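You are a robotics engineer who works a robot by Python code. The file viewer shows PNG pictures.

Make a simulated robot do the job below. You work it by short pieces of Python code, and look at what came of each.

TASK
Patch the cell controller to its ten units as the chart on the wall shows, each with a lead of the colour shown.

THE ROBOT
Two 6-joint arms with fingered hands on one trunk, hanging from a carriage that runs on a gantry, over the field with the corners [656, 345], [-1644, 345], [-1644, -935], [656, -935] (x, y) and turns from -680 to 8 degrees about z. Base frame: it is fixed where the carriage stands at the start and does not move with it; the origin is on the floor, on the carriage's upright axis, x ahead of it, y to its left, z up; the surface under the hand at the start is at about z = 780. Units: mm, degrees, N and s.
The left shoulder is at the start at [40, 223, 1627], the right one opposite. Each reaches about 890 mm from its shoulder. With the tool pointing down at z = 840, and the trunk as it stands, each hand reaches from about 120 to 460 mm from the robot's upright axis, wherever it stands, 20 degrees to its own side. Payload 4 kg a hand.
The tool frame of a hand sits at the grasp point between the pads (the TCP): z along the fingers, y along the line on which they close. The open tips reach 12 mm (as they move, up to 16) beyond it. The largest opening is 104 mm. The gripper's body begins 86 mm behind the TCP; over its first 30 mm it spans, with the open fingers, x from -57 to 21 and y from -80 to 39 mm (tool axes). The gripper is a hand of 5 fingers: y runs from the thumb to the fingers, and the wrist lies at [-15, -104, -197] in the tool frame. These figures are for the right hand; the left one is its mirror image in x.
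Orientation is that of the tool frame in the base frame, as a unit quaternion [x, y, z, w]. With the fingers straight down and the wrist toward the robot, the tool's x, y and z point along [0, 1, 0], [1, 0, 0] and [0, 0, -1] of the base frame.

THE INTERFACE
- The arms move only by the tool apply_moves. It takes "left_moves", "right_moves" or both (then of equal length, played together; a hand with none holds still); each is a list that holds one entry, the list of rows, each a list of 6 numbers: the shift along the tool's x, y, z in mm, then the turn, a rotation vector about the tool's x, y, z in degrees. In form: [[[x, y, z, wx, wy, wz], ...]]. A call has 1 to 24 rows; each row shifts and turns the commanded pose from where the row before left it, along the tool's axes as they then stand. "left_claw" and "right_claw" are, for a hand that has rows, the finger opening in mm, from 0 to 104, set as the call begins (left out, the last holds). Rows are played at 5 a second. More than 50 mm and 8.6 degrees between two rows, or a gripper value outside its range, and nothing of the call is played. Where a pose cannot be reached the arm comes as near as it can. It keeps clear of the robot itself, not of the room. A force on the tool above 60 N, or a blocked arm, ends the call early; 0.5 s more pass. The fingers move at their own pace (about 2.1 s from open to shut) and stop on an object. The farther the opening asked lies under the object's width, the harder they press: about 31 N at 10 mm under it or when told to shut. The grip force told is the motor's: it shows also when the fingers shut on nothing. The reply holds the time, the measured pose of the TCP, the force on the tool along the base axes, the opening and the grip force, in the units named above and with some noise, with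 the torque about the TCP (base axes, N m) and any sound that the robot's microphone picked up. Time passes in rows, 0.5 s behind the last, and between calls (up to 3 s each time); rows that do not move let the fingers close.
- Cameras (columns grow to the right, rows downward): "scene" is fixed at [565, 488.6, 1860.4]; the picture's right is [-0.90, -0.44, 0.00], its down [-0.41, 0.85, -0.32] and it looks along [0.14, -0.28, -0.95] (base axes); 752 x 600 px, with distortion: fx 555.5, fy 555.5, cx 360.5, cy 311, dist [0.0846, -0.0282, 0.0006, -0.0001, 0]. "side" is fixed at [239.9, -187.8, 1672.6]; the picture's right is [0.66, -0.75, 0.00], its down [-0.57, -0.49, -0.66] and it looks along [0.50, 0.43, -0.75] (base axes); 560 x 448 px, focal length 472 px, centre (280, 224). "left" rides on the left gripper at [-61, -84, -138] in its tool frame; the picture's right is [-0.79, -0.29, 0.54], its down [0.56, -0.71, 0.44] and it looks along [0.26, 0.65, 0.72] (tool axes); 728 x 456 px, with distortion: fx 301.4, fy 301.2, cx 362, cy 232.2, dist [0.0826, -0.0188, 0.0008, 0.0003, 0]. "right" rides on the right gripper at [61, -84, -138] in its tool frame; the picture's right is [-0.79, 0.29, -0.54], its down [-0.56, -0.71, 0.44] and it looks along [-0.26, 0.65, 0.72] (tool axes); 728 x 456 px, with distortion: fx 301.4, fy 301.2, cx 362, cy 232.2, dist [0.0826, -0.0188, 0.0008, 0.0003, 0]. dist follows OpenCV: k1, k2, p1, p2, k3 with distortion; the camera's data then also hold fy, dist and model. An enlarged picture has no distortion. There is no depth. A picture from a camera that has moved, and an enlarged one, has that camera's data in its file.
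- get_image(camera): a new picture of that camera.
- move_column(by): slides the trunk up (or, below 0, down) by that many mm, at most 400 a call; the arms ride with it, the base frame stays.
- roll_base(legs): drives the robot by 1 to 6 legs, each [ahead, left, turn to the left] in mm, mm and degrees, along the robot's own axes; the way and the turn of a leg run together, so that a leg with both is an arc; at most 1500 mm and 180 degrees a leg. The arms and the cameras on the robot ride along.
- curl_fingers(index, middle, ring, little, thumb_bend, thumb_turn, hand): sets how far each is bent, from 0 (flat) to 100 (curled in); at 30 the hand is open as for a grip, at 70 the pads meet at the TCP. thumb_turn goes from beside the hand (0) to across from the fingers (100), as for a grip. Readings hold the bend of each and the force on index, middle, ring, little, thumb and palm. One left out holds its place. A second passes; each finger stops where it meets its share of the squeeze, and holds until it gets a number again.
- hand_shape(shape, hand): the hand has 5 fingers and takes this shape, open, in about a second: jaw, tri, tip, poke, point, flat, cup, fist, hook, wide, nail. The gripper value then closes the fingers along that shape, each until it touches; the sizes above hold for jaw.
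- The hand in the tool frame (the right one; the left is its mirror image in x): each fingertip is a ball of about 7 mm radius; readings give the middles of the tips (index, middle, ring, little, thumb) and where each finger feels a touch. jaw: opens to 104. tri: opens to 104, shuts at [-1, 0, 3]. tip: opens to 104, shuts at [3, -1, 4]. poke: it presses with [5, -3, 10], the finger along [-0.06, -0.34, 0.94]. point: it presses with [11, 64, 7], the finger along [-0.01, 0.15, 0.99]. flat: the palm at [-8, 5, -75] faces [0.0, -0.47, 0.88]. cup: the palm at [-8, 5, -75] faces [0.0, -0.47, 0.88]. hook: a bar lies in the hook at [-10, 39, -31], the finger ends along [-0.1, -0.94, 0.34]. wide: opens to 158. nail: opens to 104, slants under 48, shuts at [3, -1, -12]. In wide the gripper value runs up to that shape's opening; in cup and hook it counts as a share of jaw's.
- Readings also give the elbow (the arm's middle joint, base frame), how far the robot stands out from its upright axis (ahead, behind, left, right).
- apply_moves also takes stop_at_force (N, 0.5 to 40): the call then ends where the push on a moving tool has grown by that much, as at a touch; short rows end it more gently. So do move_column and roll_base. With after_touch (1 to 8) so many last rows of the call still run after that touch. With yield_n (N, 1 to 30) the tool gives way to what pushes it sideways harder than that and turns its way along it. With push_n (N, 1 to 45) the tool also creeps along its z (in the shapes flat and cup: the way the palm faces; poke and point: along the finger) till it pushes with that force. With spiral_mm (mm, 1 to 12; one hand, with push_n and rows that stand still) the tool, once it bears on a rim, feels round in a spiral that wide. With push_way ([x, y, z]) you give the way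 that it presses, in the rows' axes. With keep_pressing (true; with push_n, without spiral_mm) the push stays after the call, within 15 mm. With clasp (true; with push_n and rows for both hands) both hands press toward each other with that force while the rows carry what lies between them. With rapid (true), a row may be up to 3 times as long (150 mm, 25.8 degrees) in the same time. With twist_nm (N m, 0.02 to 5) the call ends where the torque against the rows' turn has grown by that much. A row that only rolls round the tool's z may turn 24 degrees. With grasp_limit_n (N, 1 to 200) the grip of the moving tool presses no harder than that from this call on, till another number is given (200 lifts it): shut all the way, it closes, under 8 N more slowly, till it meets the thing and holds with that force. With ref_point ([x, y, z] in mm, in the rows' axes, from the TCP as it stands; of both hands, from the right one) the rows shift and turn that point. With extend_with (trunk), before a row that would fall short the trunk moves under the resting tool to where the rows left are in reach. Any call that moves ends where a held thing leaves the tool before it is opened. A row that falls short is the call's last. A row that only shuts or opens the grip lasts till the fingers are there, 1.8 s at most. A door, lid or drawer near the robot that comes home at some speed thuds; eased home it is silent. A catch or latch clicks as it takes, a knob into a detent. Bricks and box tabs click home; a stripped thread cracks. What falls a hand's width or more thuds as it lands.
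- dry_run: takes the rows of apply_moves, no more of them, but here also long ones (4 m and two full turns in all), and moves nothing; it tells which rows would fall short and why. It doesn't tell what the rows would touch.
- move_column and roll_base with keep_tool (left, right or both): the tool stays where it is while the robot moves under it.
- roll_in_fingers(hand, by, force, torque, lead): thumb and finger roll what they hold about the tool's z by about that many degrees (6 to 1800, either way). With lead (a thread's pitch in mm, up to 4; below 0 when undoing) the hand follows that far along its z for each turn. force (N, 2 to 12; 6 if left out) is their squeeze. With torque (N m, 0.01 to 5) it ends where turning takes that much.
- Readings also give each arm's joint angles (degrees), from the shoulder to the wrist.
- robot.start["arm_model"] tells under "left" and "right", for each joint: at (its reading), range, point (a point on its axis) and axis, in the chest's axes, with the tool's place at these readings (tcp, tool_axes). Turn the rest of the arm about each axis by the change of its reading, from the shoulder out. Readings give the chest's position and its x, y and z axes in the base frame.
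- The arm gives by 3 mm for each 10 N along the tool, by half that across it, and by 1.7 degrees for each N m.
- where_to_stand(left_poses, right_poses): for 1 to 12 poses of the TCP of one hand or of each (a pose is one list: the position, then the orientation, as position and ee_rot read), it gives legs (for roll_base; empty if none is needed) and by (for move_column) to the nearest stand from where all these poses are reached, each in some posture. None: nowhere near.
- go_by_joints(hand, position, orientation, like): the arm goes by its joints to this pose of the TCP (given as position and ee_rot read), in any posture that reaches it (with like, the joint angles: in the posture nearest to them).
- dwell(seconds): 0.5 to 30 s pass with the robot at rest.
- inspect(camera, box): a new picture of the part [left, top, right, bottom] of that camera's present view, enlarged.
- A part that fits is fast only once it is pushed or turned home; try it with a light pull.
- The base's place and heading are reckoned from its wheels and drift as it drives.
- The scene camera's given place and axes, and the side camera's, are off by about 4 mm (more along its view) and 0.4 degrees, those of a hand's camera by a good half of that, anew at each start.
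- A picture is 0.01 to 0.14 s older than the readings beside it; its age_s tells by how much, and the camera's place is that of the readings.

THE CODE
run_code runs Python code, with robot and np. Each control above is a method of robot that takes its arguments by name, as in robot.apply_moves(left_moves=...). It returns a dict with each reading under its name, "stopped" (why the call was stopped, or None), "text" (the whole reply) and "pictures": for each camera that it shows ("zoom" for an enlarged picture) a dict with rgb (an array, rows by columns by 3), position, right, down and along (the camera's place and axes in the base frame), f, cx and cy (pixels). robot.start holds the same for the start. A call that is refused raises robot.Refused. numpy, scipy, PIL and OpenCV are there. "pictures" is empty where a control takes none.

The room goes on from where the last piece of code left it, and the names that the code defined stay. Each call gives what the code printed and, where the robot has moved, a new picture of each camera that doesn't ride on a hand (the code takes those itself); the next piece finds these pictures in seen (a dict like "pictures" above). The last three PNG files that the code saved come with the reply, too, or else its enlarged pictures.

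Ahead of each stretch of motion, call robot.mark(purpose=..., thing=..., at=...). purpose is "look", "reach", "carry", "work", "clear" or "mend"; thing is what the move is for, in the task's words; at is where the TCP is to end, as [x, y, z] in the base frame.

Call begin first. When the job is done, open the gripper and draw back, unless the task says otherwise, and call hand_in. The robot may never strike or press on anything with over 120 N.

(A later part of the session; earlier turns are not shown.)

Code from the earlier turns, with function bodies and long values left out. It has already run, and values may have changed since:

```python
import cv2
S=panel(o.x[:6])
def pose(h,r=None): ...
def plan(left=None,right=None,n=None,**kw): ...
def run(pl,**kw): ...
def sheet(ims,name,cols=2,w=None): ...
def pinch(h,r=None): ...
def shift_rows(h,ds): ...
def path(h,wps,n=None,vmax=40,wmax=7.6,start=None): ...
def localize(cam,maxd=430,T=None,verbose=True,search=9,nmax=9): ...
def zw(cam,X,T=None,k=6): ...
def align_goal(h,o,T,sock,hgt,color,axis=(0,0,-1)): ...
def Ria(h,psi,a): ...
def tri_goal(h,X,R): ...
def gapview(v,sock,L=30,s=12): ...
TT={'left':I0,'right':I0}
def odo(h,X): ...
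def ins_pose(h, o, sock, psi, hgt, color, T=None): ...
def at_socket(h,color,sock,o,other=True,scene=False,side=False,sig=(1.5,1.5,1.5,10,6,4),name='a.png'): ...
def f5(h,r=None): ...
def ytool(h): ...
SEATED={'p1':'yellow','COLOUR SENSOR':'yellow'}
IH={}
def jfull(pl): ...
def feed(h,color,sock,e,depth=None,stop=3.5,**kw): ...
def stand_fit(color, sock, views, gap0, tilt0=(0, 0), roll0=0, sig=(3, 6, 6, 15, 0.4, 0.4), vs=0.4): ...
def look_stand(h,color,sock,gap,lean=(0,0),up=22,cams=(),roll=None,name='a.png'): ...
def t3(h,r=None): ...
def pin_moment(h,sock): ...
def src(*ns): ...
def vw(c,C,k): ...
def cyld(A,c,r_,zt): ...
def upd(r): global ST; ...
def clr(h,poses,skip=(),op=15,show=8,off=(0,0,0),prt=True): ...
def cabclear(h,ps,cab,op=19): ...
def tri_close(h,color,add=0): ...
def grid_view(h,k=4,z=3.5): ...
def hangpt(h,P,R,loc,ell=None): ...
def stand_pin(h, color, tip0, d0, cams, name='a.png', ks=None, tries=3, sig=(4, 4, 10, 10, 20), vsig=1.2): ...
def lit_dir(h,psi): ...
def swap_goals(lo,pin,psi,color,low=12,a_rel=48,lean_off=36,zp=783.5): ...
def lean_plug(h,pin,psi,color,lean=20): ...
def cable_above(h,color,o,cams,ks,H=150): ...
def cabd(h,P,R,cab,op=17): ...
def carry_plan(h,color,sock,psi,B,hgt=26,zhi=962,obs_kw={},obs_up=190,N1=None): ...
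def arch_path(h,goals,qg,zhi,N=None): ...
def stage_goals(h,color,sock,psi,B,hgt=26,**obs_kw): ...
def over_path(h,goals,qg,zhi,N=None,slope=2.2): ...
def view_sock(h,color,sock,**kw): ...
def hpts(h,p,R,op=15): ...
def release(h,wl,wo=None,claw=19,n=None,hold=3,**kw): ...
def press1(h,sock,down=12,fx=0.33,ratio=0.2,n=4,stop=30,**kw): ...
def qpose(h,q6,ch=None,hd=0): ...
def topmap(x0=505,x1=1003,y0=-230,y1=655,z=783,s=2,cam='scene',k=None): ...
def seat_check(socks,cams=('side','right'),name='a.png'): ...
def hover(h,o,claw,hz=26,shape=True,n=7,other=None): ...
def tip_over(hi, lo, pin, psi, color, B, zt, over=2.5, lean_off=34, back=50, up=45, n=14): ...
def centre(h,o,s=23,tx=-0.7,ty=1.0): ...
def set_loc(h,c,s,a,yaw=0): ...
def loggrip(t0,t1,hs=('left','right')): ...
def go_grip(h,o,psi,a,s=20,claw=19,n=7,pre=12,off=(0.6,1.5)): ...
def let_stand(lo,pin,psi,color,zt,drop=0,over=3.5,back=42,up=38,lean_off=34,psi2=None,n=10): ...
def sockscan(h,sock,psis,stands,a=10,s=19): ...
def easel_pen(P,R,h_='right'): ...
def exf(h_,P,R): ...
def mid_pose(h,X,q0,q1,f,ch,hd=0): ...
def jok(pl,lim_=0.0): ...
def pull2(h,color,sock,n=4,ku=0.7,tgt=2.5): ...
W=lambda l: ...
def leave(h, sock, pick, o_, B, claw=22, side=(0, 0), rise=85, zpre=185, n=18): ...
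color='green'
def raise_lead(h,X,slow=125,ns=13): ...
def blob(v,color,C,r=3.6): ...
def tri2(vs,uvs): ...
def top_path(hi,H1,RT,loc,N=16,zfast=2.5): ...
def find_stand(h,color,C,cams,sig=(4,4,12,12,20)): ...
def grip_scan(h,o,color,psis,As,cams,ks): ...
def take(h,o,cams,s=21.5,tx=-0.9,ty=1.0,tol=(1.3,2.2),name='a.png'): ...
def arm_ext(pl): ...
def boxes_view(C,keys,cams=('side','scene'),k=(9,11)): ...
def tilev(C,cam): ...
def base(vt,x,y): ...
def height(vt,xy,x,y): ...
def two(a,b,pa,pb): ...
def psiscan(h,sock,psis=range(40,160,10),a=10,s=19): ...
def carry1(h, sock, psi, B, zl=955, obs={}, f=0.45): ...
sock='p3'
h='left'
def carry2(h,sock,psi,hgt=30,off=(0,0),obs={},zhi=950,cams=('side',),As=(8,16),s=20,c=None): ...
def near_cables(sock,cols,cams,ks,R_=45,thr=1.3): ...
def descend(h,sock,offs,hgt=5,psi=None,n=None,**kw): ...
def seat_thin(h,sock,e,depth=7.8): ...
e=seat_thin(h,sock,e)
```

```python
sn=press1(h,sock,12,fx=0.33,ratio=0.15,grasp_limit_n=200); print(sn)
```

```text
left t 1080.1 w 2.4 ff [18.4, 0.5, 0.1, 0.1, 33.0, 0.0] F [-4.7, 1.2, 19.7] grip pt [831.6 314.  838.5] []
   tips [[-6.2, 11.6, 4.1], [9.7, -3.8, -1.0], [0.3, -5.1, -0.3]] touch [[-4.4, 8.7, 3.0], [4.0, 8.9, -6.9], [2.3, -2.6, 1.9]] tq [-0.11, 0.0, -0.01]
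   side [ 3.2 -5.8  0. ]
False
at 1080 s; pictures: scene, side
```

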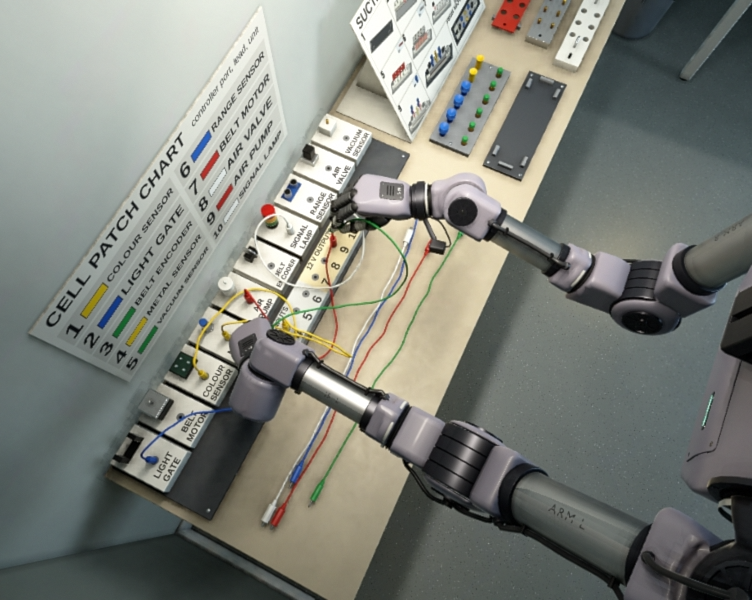

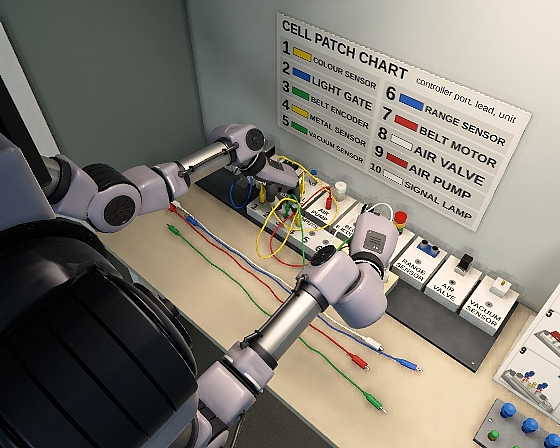

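```python
o=look_stand(h,color,sock,5,(0,0),18,cams=('side',))
```

```text
p3 gap 5.5 lean (x,y) [ 4.3 -2.4] roll -41 sd [0.27 0.17 0.15] [(47, 134), (71, 214), (18, 49)]
   plug axis - grip centre [ 3.2 -6.1  5.8] in tool [-3.6  6.5 -5. ]
at 1080 s; pictures: a.png
```

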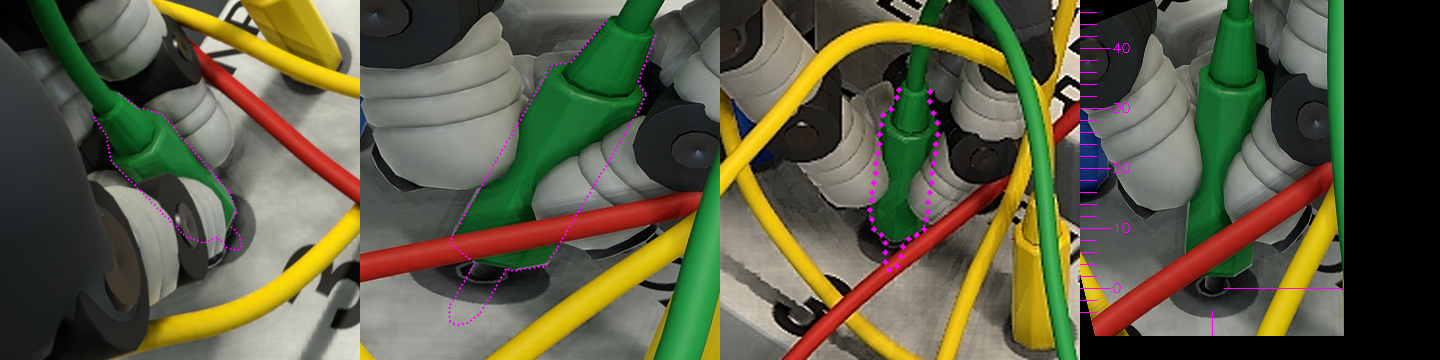

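```python
r=upd(robot.apply_moves(left_moves=shift_rows(h,[[-1.2,1.4,-0.1]]*3),stop_at_force=14)); f5(h); t3(h); print(pin_moment(h,sock))
o=look_stand(h,color,sock,5 if 'snap' not in r['text'] else 0.5,(0,0),14,cams=('side',))
```

```text
left t 1081.3 w 0.6 ff [19.6, 0.2, 0.1, 0.1, 29.0, 0.0] F [1.4, -3.6, 8.1] grip pt [827.  314.8 834.8] ['heard: snap']
   tips [[-6.9, 12.0, 4.9], [9.7, -3.8, -1.0], [1.0, -4.2, 0.2]] touch [[-4.6, 10.1, 3.5], None, [3.9, -2.0, 3.5]] tq [-0.1, -0.05, 0.0]
(array([-18.52,   0.09]), array([-0.  , -0.91,  0.  ]))
   p3 gap 1.0 lean (x,y) [-1.6 -0. ] roll -41 sd [0.29 0.15 0.15] [(38, 118), (78, 207), (18, 46)]
   plug axis - grip centre [ 4.4 -5.6 -0.5] in tool [-1.6  6.9  1.1]
at 1081 s; pictures: scene, side, a.png
```

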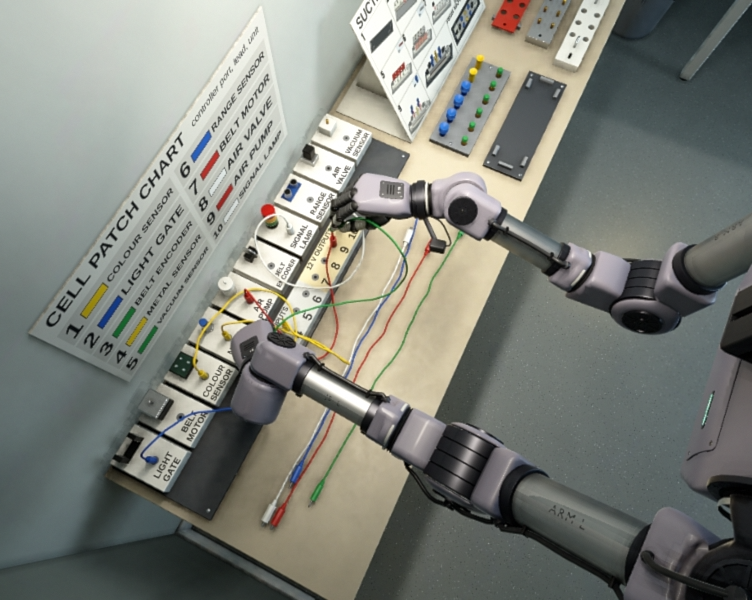

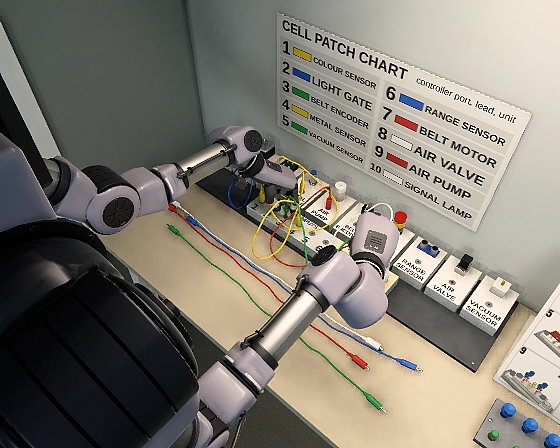

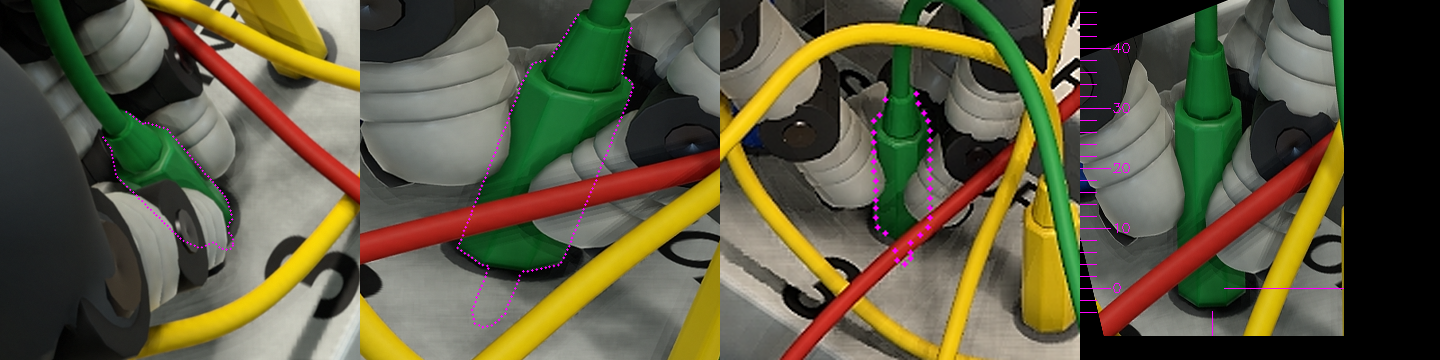

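```python
SEATED['p3']='green'
print(pull2(h,color,sock,tgt=2.0))
TT['right']=localize('right',T=TT['right']) or TT['right']
def seat2(socks,cam,name='c.png',other=('side',)):
    ims=[]
    for k in socks:
        C=S[k]+[0,0,16]; vs=[zw(cam,C,TT[cam],6)]+[zw(c,C) for c in other]; vs=[v for v in vs if v is not None]
        o=stand_fit(SEATED[k],k,vs,0.3,(0,0),0,sig=(2,0.5,0.5,25,0.3,0.3)); ims+=[gapview(vs[0],k,L=46,s=8)]
    sheet(ims,name,5)
seat2(['p2','p3','p4','METAL SENSOR','COLOUR SENSOR'],'right')
```

```text
left t 1082.4 w 0.0 ff [17.9, 0.4, 0.0, 0.1, 27.2, 0.0] F [3.3, -0.8, -2.6] grip pt [826.  314.7 836.6] []
-2.6
right 15 marks, residual med 0.04 max 0.07 panel-odom at pinch [1.26 0.53 2.17] rot [0.01 0.01 0.01]
   p2 gap 0.3 lean (x,y) [-0.  0.] roll -11 sd [0.33 0.5  0.5 ] [(7, 153), (6, 48)]
   p3 gap 0.4 lean (x,y) [-0.7  0.2] roll 9 sd [0.2  0.27 0.32] [(79, 208), (18, 48)]
   p4 gap 1.1 lean (x,y) [-0.4  0.4] roll 3 sd [0.24 0.34 0.36] [(86, 211), (21, 48)]
   METAL SENSOR gap 0.6 lean (x,y) [ 0.1 -0.3] roll 8 sd [0.19 0.37 0.34] [(82, 149), (24, 47)]
   COLOUR SENSOR gap 0.4 lean (x,y) [ 0.1 -0.1] roll -1 sd [0.42 0.49 0.5 ] [(8, 151), (0, 50)]
at 1082 s; pictures: scene, side, c.png
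```

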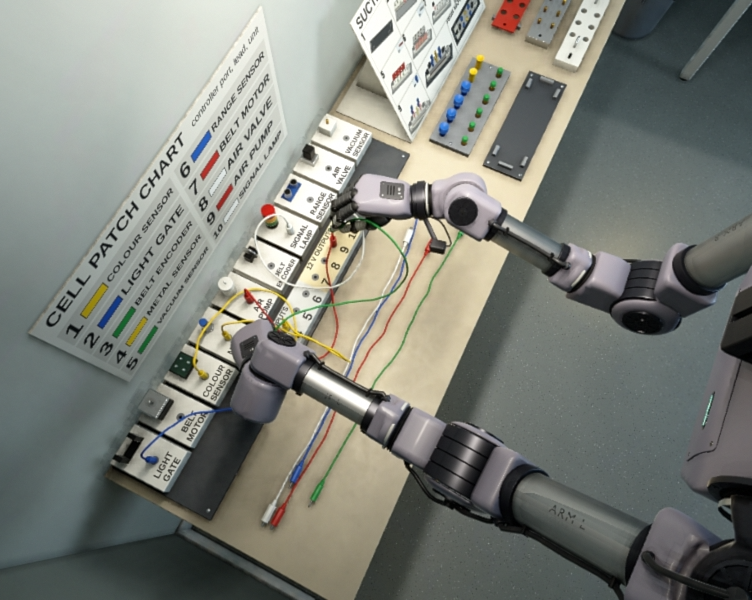

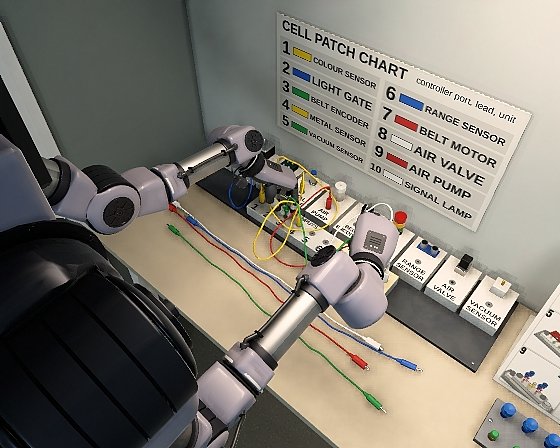

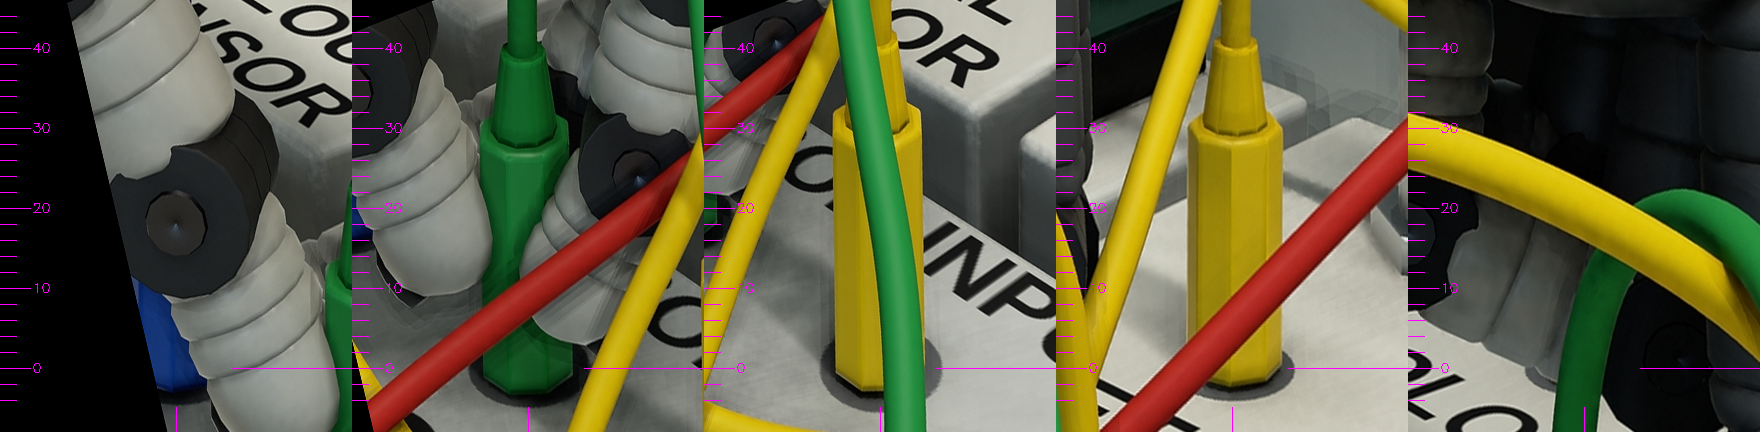

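```python
P=pinch(h); R0=pose(h)[1]; yt=ytool(h); R1=TT[h][0].T@Ria(h,128,6); P4=tri_goal(h,odo(h,S['p4']+[0,0,25]),R1); u=-lit_dir(h,128)
w=[(P+yt*5+[0,0,1],R0),(P+yt*5+[0,0,25],R0),(P+yt*7+[3,0,52],R0),(P4-u*22+[0,0,46],R1),(P4-u*3+[0,0,36],R1),(P4+[0,0,18],R1)]
pl={h:[pose(h)]*2+path(h,w,n=13)}; jfull(pl); clr(h,pl[h],op=17,show=8,skip=('p3','p4'))
robot.mark(purpose='reach',thing='yellow plug in port 4, to press it fully home',at=[float(v) for v in P4])
if jok(pl): r=run(pl,left_claw=20); f5(h); t3(h)
o=look_stand(h,'yellow','p4',1,(0,0),25,cams=('side',))
vs=near_cables('p4',('red','yellow','green'),('left','side','right'),(3,6,4),R_=32)
sheet([cv2.resize(v['rgb'],None,fx=.85,fy=.85) for v in vs],'c.png',3)
```

```text
left 15 rows; end q [ 30. -13.  59.  17. -60. -37.] j2 margin 2.8 err 0.0 min|q6| 59 max joint step 3 row max 13 mm 1.3 deg
   left clear: p2/rDIP 1 @0
  left t 1087.5 w 20.4 ff [0.0, 0.1, 0.0, 0.1, 0.1, 0.1] F [-0.2, 1.4, 3.0] grip pt [834.  270.4 864.1] []
   tips [[-7.3, 16.8, 4.3], [10.0, 16.5, 3.4], [-0.1, -17.0, 3.1]] touch [None, None, None] tq [0.02, 0.05, 0.05]
   p4 gap 1.2 lean (x,y) [-0.3 -0.9] roll -42 sd [0.37 0.24 0.23] [(30, 99), (121, 207), (31, 46)]
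   plug axis - grip centre [ -1.4  -2.2 -16.4] in tool [-0.9 -0.2 16.6]
red [[-27, 16, 847], [-24, 15, 849], [-21, 14, 850], [-19, 12, 852], [-18, 10, 855]]
yellow [[-31, -2, 914], [-29, 6, 838], [-26, -11, 833], [-26, -3, 911], [-26, 2, 825], [-26, 6, 840], [-25, -1, 827], [-25, -18, 883], [-24, -19, 886], [-24, 5, 843], [-23, -20, 890], [-22, -20, 894], [-22, -19, 899], [-22, -4, 826], [-21, -20, 870], [-21, 5, 845], [-21, -19, 864], [-21, -15, 847], [-20, -11, 828], [-20, -8, 826], [-20, -17, 851], [-20, -18, 856], [-19, 4, 848], [-18, -1, 904], [-17, -5, 903], [-16, -10, 838], [-12, -10, 838], [-9, -8, 877], [-9, -22, 899], [-9, -8, 870], [-8, -10, 839], [-8, -9, 846], [-6, -9, 851], [-6, -8, 859], [-4, -3, 882], [-3, -1, 876], [-3, -6, 851], [-2, -23, 896], [0, -4, 841], [0, -1, 866], [0, -3, 833], [1, -1, 859], [1, -2, 824], [1, -3, 851], [7, -17, 883], [7, -21, 884], [9, -24, 885], [9, -15, 881], [12, -29, 886]]
green [[-20, -24, 897], [-18, -21, 897], [-17, -19, 898], [-15, -17, 899], [-14, -14, 900], [-13, -11, 901], [-11, -9, 901], [-10, -6, 903], [-9, -3, 903], [-7, -1, 903], [-7, 2, 904]]
at 1088 s; pictures: scene, side, a.png, c.png
```

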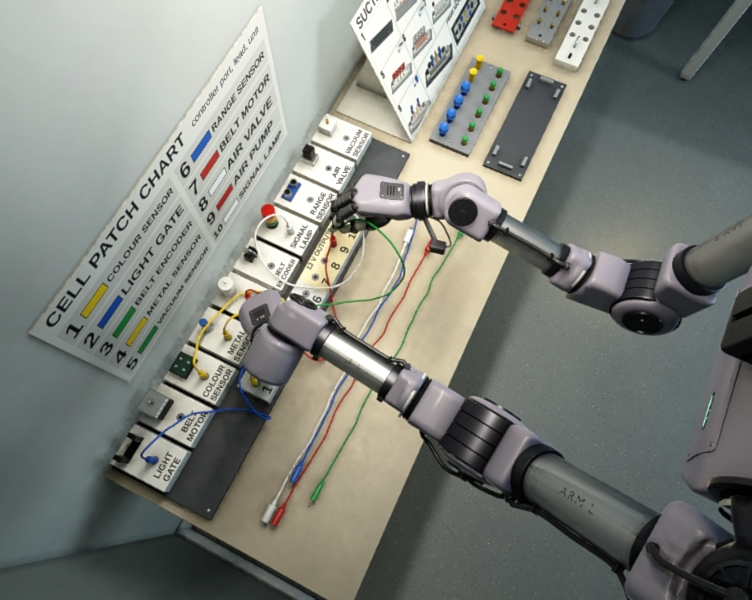

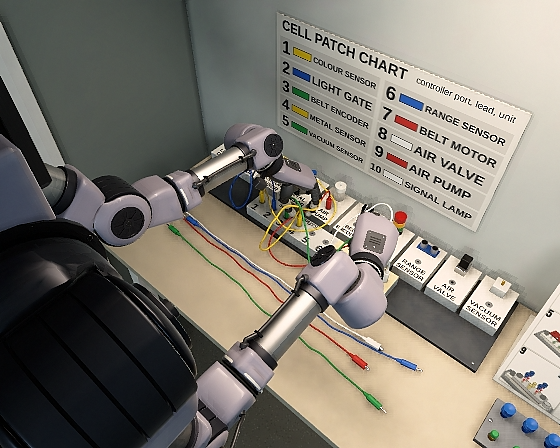

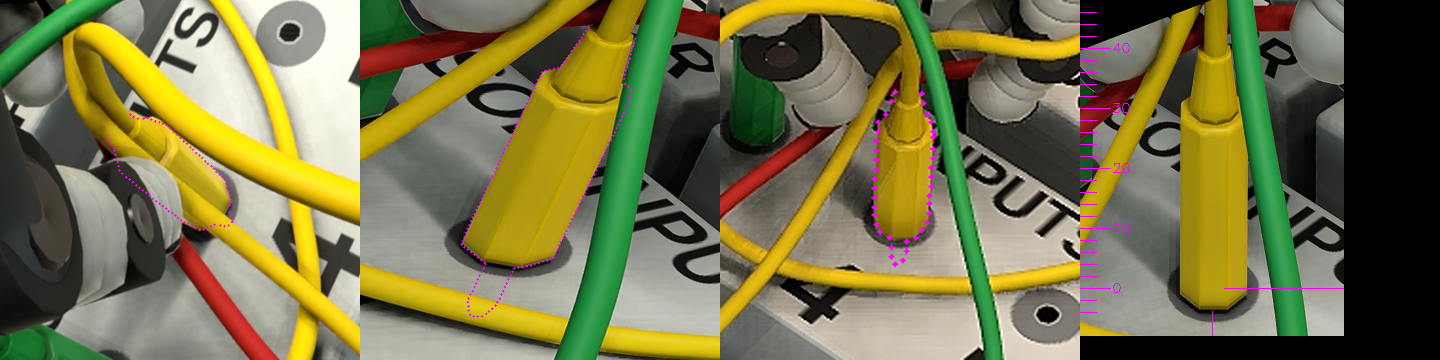

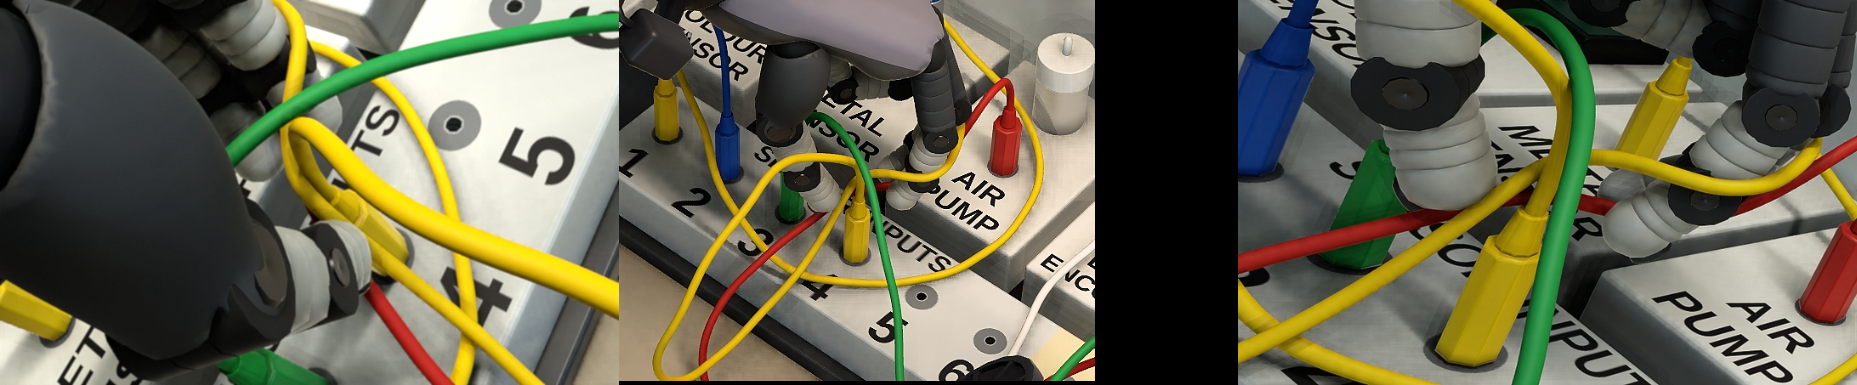

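```python
C=np.array([885,295,865.])
sheet([vw('right',C,3.2)['rgb'],cv2.resize(vw('side',C,6)['rgb'],None,fx=1.3,fy=1.3),vw('right',S['METAL SENSOR']+[0,0,35],6)['rgb'],vw('left',S['p4']+[10,0,45],2)['rgb']],'c.png',2)
```

```text
at 1088 s; pictures: c.png
```

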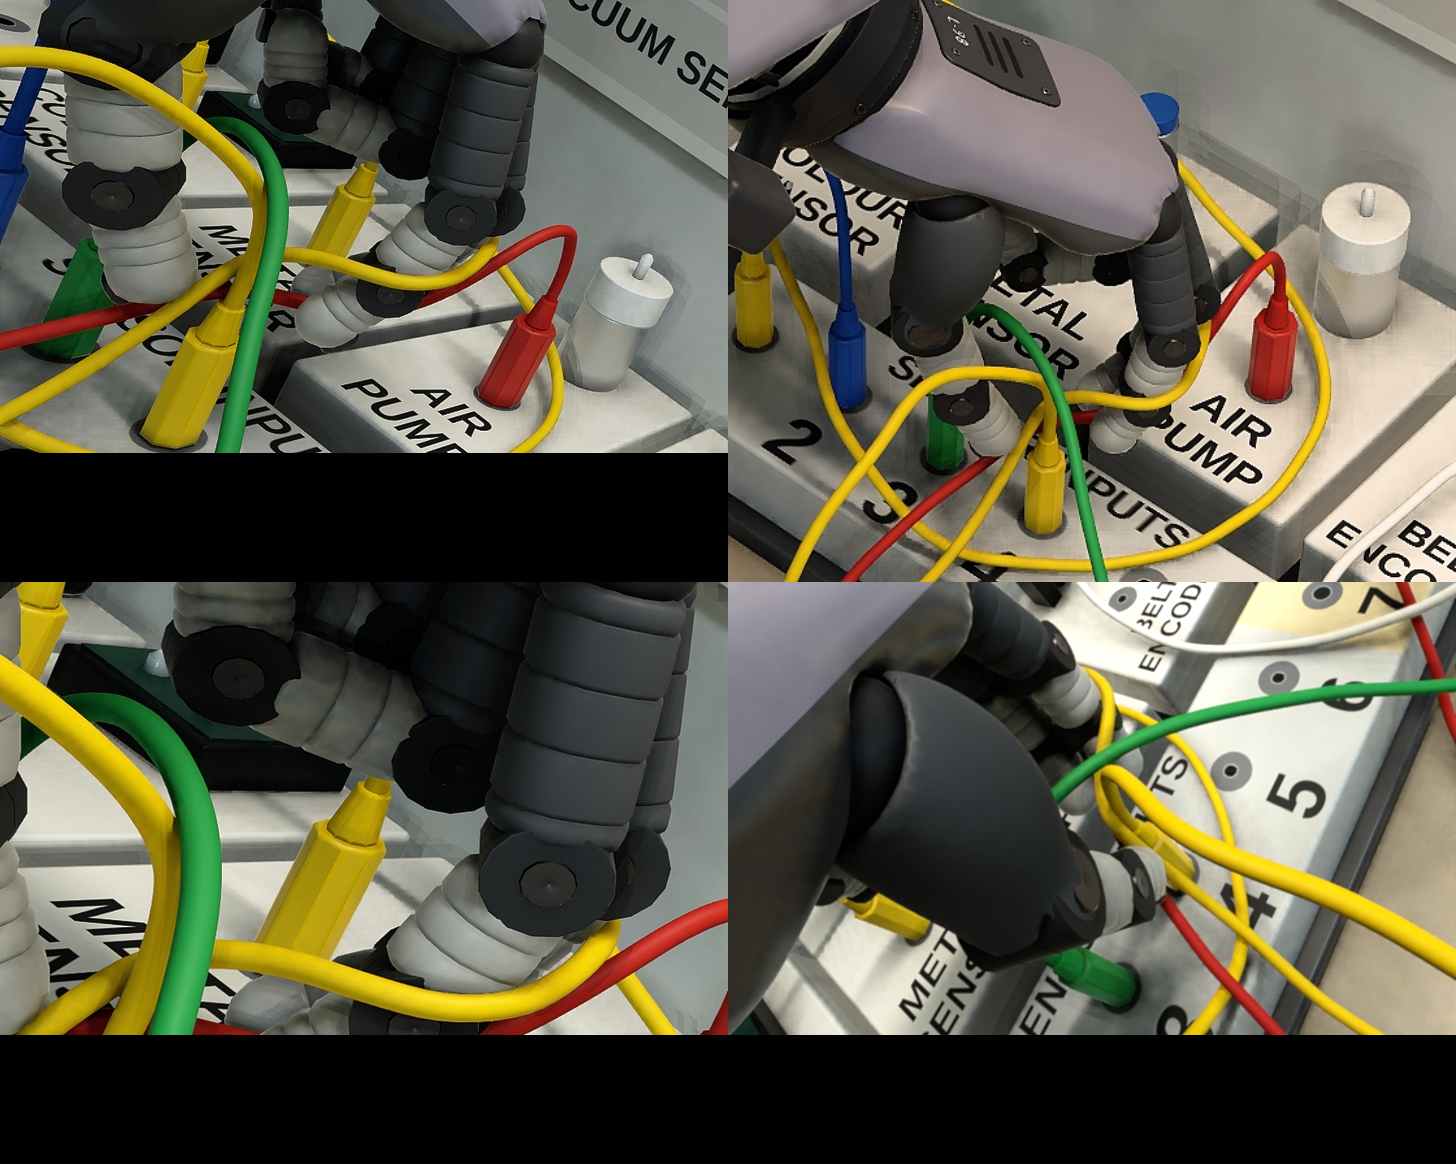

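```python
d=o['d']; r=upd(robot.apply_moves(left_moves=shift_rows(h,[[d[0]/2-1,d[1]/2+0.8,-4],[d[0]/2-0.5,d[1]/2+0.4,-5],[0.7,-0.6,-4.5],[0.8,-0.6,-3]]),stop_at_force=9)); f5(h); t3(h)
o=look_stand(h,'yellow','p4',1,(0,0),25,cams=('side',))
```

```text
left t 1089.3 w 19.5 ff [0.0, 0.0, 0.0, 0.0, 0.1, 0.0] F [0.7, 1.5, 2.2] grip pt [830.9 267.8 848.3] []
   tips [[-7.3, 16.8, 4.3], [9.9, 17.7, 4.6], [0.4, -19.3, 3.3]] touch [None, None, None] tq [-0.02, -0.02, 0.06]
   p4 gap 1.0 lean (x,y) [-1.5 -2.5] roll -41 sd [0.38 0.28 0.28] [(25, 112), (123, 204), (35, 46)]
   plug axis - grip centre [ 1.   1.6 -1.9] in tool [ 2.  -0.3  1.7]
at 1090 s; pictures: scene, side, a.png
```

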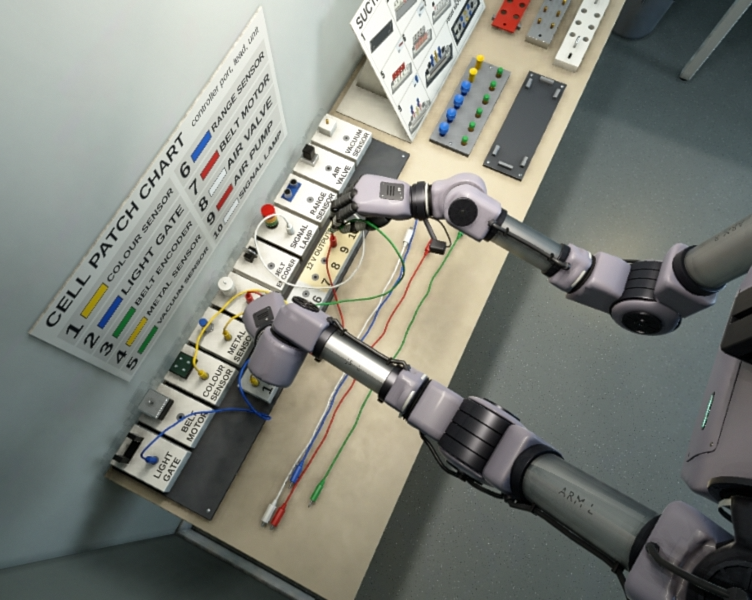

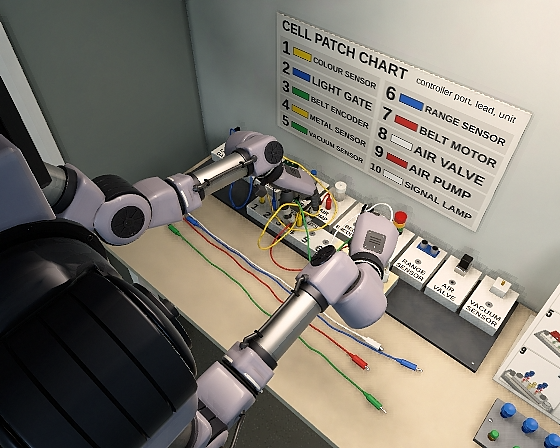

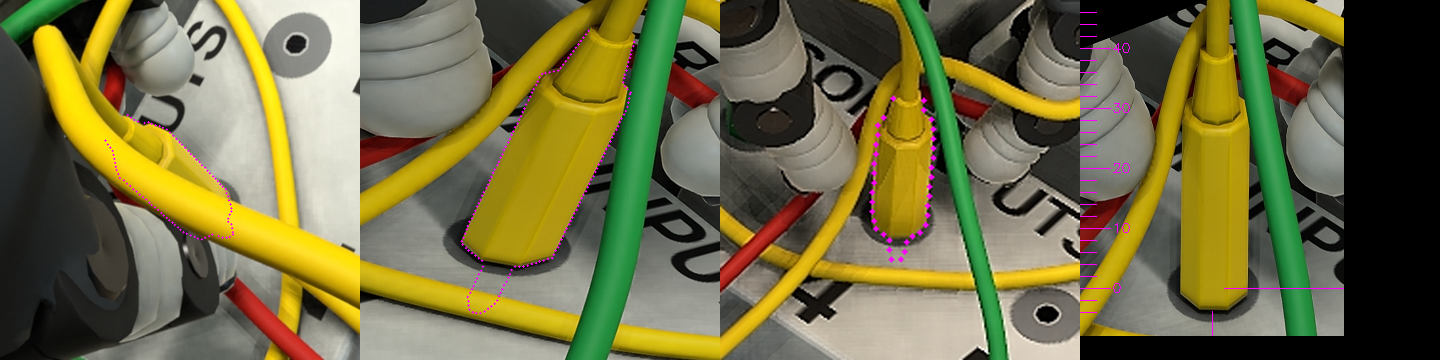

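```python
HOLD={'right'}
robot.mark(purpose='work',thing='press yellow plug home in p4',at=[float(v) for v in pose('left')[0]+[0.7,1.2,-6]])
r=upd(robot.apply_moves(left_moves=shift_rows('left',[[0.35,0.6,-0.5]]*2+[[0,0,0]]*3),left_claw=0,grasp_limit_n=12)); f5('left'); t3('left')
print(r['text'][:600])
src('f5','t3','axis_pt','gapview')
```

```text
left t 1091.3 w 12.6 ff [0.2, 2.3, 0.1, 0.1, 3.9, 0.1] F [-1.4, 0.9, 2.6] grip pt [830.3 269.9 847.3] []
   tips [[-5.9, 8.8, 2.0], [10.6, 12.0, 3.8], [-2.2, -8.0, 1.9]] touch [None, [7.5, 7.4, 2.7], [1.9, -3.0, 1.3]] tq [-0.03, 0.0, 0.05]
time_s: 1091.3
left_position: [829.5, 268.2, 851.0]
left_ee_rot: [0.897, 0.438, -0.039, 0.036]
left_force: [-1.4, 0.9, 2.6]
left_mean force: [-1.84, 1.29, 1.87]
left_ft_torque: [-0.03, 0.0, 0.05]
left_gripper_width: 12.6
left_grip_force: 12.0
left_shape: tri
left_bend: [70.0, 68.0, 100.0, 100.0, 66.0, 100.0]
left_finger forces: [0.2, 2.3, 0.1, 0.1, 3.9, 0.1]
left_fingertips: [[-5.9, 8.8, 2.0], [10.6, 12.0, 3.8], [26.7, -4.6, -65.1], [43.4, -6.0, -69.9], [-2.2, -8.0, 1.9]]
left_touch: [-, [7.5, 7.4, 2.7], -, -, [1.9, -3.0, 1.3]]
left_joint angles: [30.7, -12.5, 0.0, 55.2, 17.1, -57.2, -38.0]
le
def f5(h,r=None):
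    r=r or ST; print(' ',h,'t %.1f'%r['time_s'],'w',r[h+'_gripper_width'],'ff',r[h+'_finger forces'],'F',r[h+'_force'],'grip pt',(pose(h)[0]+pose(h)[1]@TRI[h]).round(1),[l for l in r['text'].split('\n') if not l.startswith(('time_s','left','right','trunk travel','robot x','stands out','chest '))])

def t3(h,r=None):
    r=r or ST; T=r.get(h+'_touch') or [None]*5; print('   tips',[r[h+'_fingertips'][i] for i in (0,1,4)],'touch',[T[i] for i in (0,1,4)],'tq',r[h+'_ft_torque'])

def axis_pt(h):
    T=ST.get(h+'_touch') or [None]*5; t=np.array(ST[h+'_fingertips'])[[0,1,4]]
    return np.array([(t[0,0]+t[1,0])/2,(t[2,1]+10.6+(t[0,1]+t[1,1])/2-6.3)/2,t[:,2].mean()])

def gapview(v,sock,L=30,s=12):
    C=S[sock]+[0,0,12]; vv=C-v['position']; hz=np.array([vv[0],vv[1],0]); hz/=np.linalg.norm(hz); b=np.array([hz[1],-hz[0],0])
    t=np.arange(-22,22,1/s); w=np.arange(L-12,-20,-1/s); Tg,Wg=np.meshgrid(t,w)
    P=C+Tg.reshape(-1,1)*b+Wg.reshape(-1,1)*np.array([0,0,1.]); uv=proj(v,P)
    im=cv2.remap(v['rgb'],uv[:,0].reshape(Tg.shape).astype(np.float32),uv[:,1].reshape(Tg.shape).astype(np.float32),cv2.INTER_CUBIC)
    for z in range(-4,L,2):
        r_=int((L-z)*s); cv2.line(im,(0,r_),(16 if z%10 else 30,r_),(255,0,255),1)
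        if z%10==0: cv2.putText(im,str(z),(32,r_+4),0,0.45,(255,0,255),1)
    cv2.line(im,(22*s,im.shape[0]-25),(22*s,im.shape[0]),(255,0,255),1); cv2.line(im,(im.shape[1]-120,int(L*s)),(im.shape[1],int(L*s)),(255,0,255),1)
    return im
at 1091 s; pictures: scene, side
```

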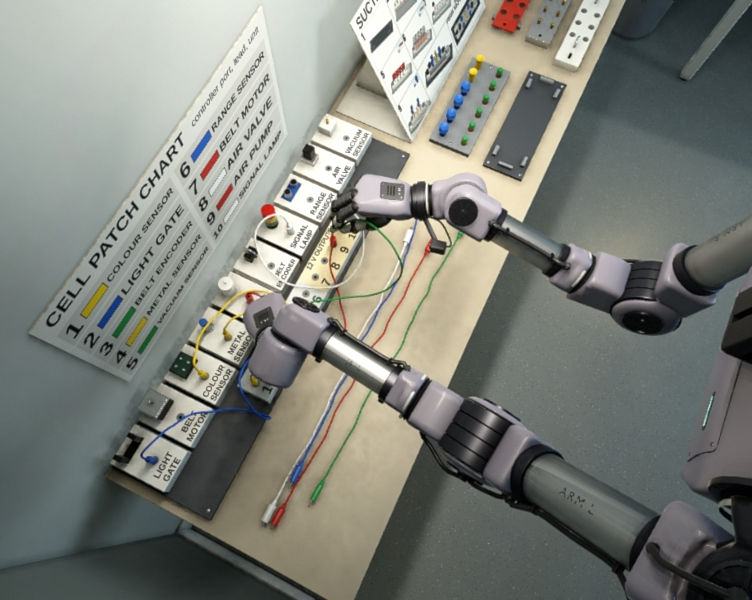

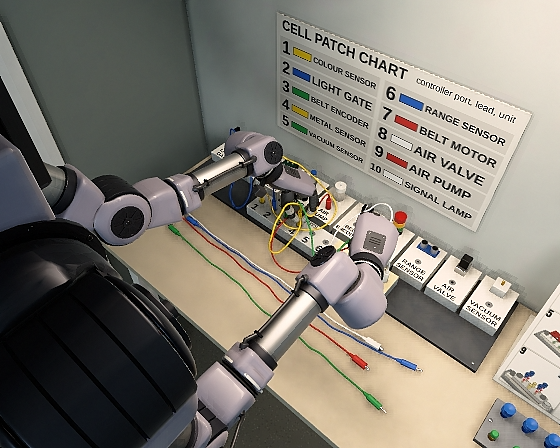

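```python
o=look_stand('left','yellow','p4',1.0,up=25)
```

```text
p4 gap 1.3 lean (x,y) [ 2.6 -1. ] roll -7 sd [0.37 0.23 0.22] [(25, 121), (73, 213)]
   plug axis - grip centre [ 4.6 -1.  -0.8] in tool [2.2 4.2 0.7]
at 1091 s; pictures: a.png
```

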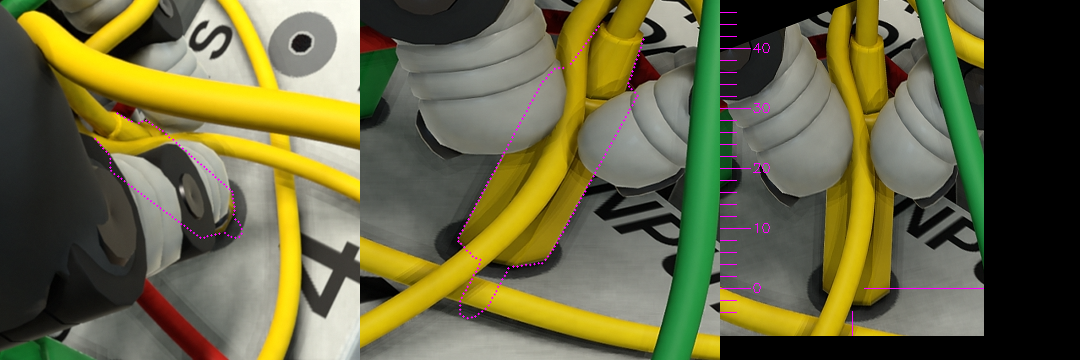

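```python
r=upd(robot.apply_moves(left_moves=shift_rows('left',[[0.3,0,-0.8]]*4),stop_at_force=10)); f5('left'); t3('left')
o=look_stand('left','yellow','p4',1.0,up=22)
```

```text
left t 1092.6 w 11.4 ff [0.7, 2.8, 0.1, 0.0, 8.0, 0.0] F [-5.3, 0.8, 8.5] grip pt [832.1 267.5 844.6] []
   tips [[-6.3, 8.1, 2.6], [9.5, 10.1, 2.4], [-3.6, -8.1, 0.7]] touch [[-1.6, 4.1, 0.6], [6.1, 5.8, 3.3], [1.2, -3.7, 1.6]] tq [-0.02, 0.01, 0.07]
   p4 gap 1.1 lean (x,y) [ 4.2 -2. ] roll -44 sd [0.38 0.24 0.22] [(22, 126), (77, 213)]
   plug axis - grip centre [ 3.4  0.6 -1.4] in tool [2.7 2.2 1.2]
at 1093 s; pictures: scene, side, a.png
```

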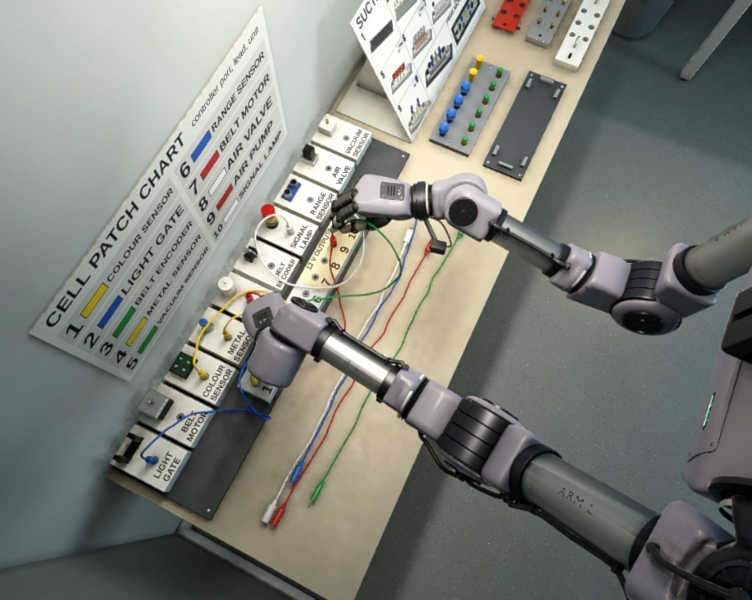

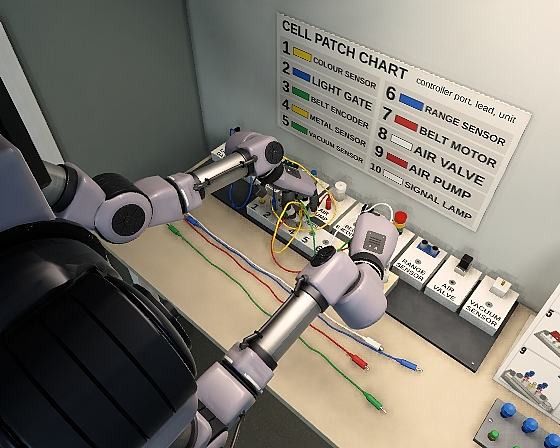

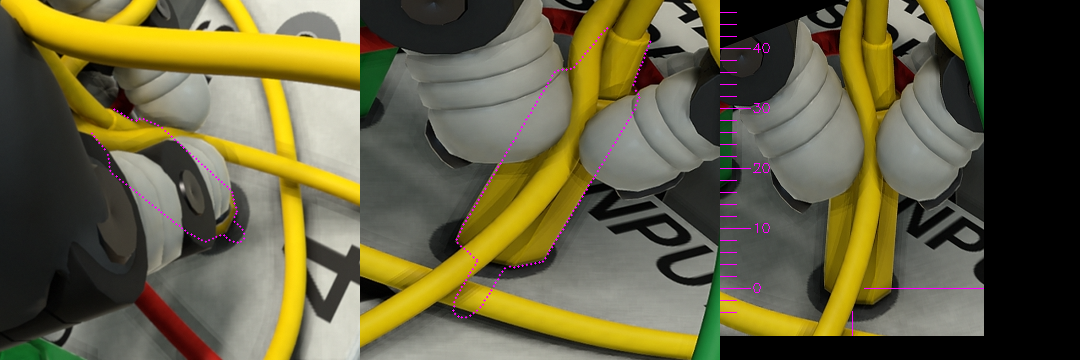

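```python
print(pin_moment('left','p4'))
r=upd(robot.apply_moves(left_moves=shift_rows('left',[[-1.1,0.1,-0.6]]*3),stop_at_force=8)); f5('left'); t3('left'); print(pin_moment('left','p4'))
o=look_stand('left','yellow','p4',1.0,up=22)
```

```text
(array([ -41. , -135.3]), array([ 4.47, -1.35,  0.  ]))
  left t 1093.4 w 11.4 ff [0.7, 4.2, 0.0, 0.1, 7.0, 0.0] F [-1.7, -0.4, 8.4] grip pt [831.  268.9 845.7] []
   tips [[-6.3, 8.1, 2.6], [9.5, 10.1, 2.4], [-3.6, -8.1, 0.7]] touch [[-1.9, 3.5, 0.7], [7.0, 5.0, 3.2], [0.4, -4.6, 1.0]] tq [-0.01, -0.01, 0.0]
(array([  8.07, -41.41]), array([1.32, 0.26, 0.  ]))
   p4 gap 1.2 lean (x,y) [ 2.9 -1.3] roll -6 sd [0.39 0.33 0.33] [(14, 124), (69, 212)]
   plug axis - grip centre [ 2.6  0.1 -2.3] in tool [1.9 1.9 2.2]
at 1093 s; pictures: scene, side, a.png
```

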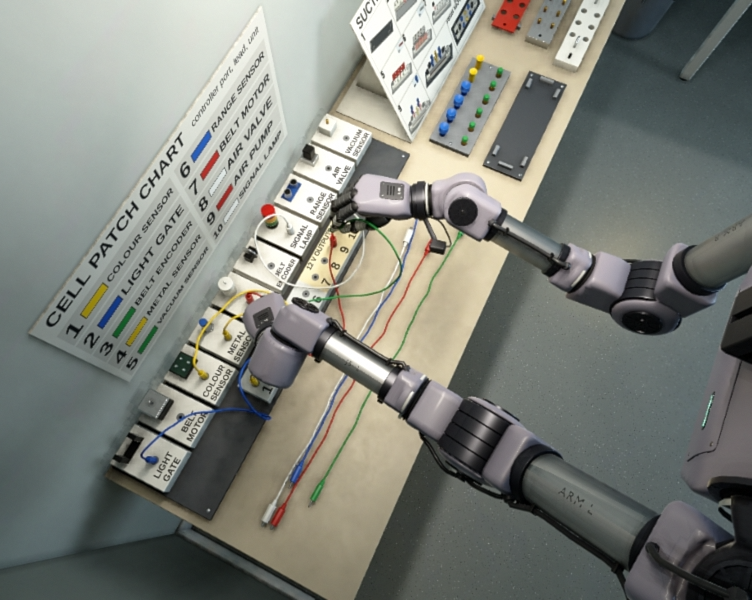

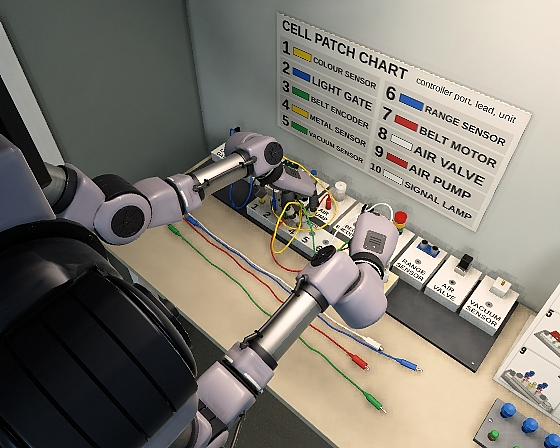

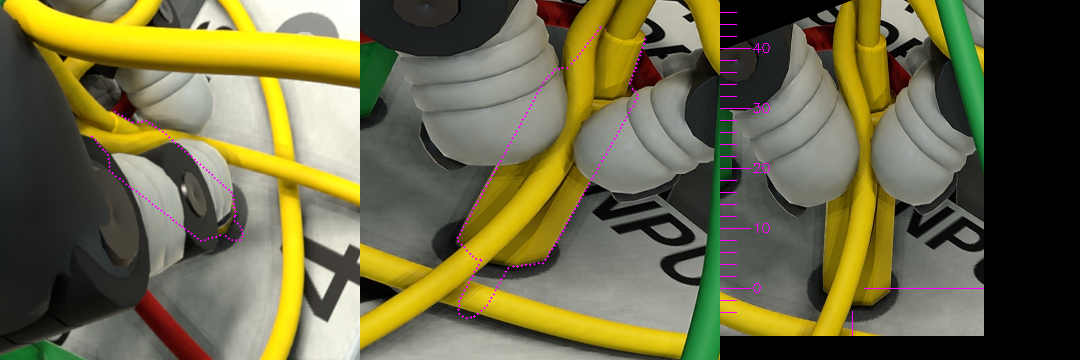

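```python
r=upd(robot.apply_moves(left_moves=shift_rows('left',[[0,0,0]]*2+[[-0.45,0.25,-1.3]]*4),left_claw=0,grasp_limit_n=200,stop_at_force=12)); f5('left'); t3('left'); print(pin_moment('left','p4'))
o=look_stand('left','yellow','p4',1.0,up=22)
```

```text
left t 1095.1 w 7.6 ff [0.8, 14.8, 0.0, 0.1, 15.8, 0.0] F [-2.2, -1.5, 15.4] grip pt [830.8 269.  843.2] []
   tips [[-6.3, 8.1, 2.6], [9.5, 9.7, 2.1], [-3.1, -6.2, 0.9]] touch [[-1.9, 4.3, 1.4], [7.1, 5.5, 4.1], [1.2, -3.2, 1.3]] tq [-0.07, -0.09, 0.06]
(array([  -7.29, -100.71]), array([ 3.49, -0.25,  0.  ]))
   p4 gap 0.4 lean (x,y) [ 2.7 -1.9] roll -36 sd [0.39 0.23 0.22] [(25, 126), (80, 214)]
   plug axis - grip centre [ 4.1 -0.9 -1.1] in tool [1.9 3.7 1. ]
at 1095 s; pictures: scene, side, a.png
```

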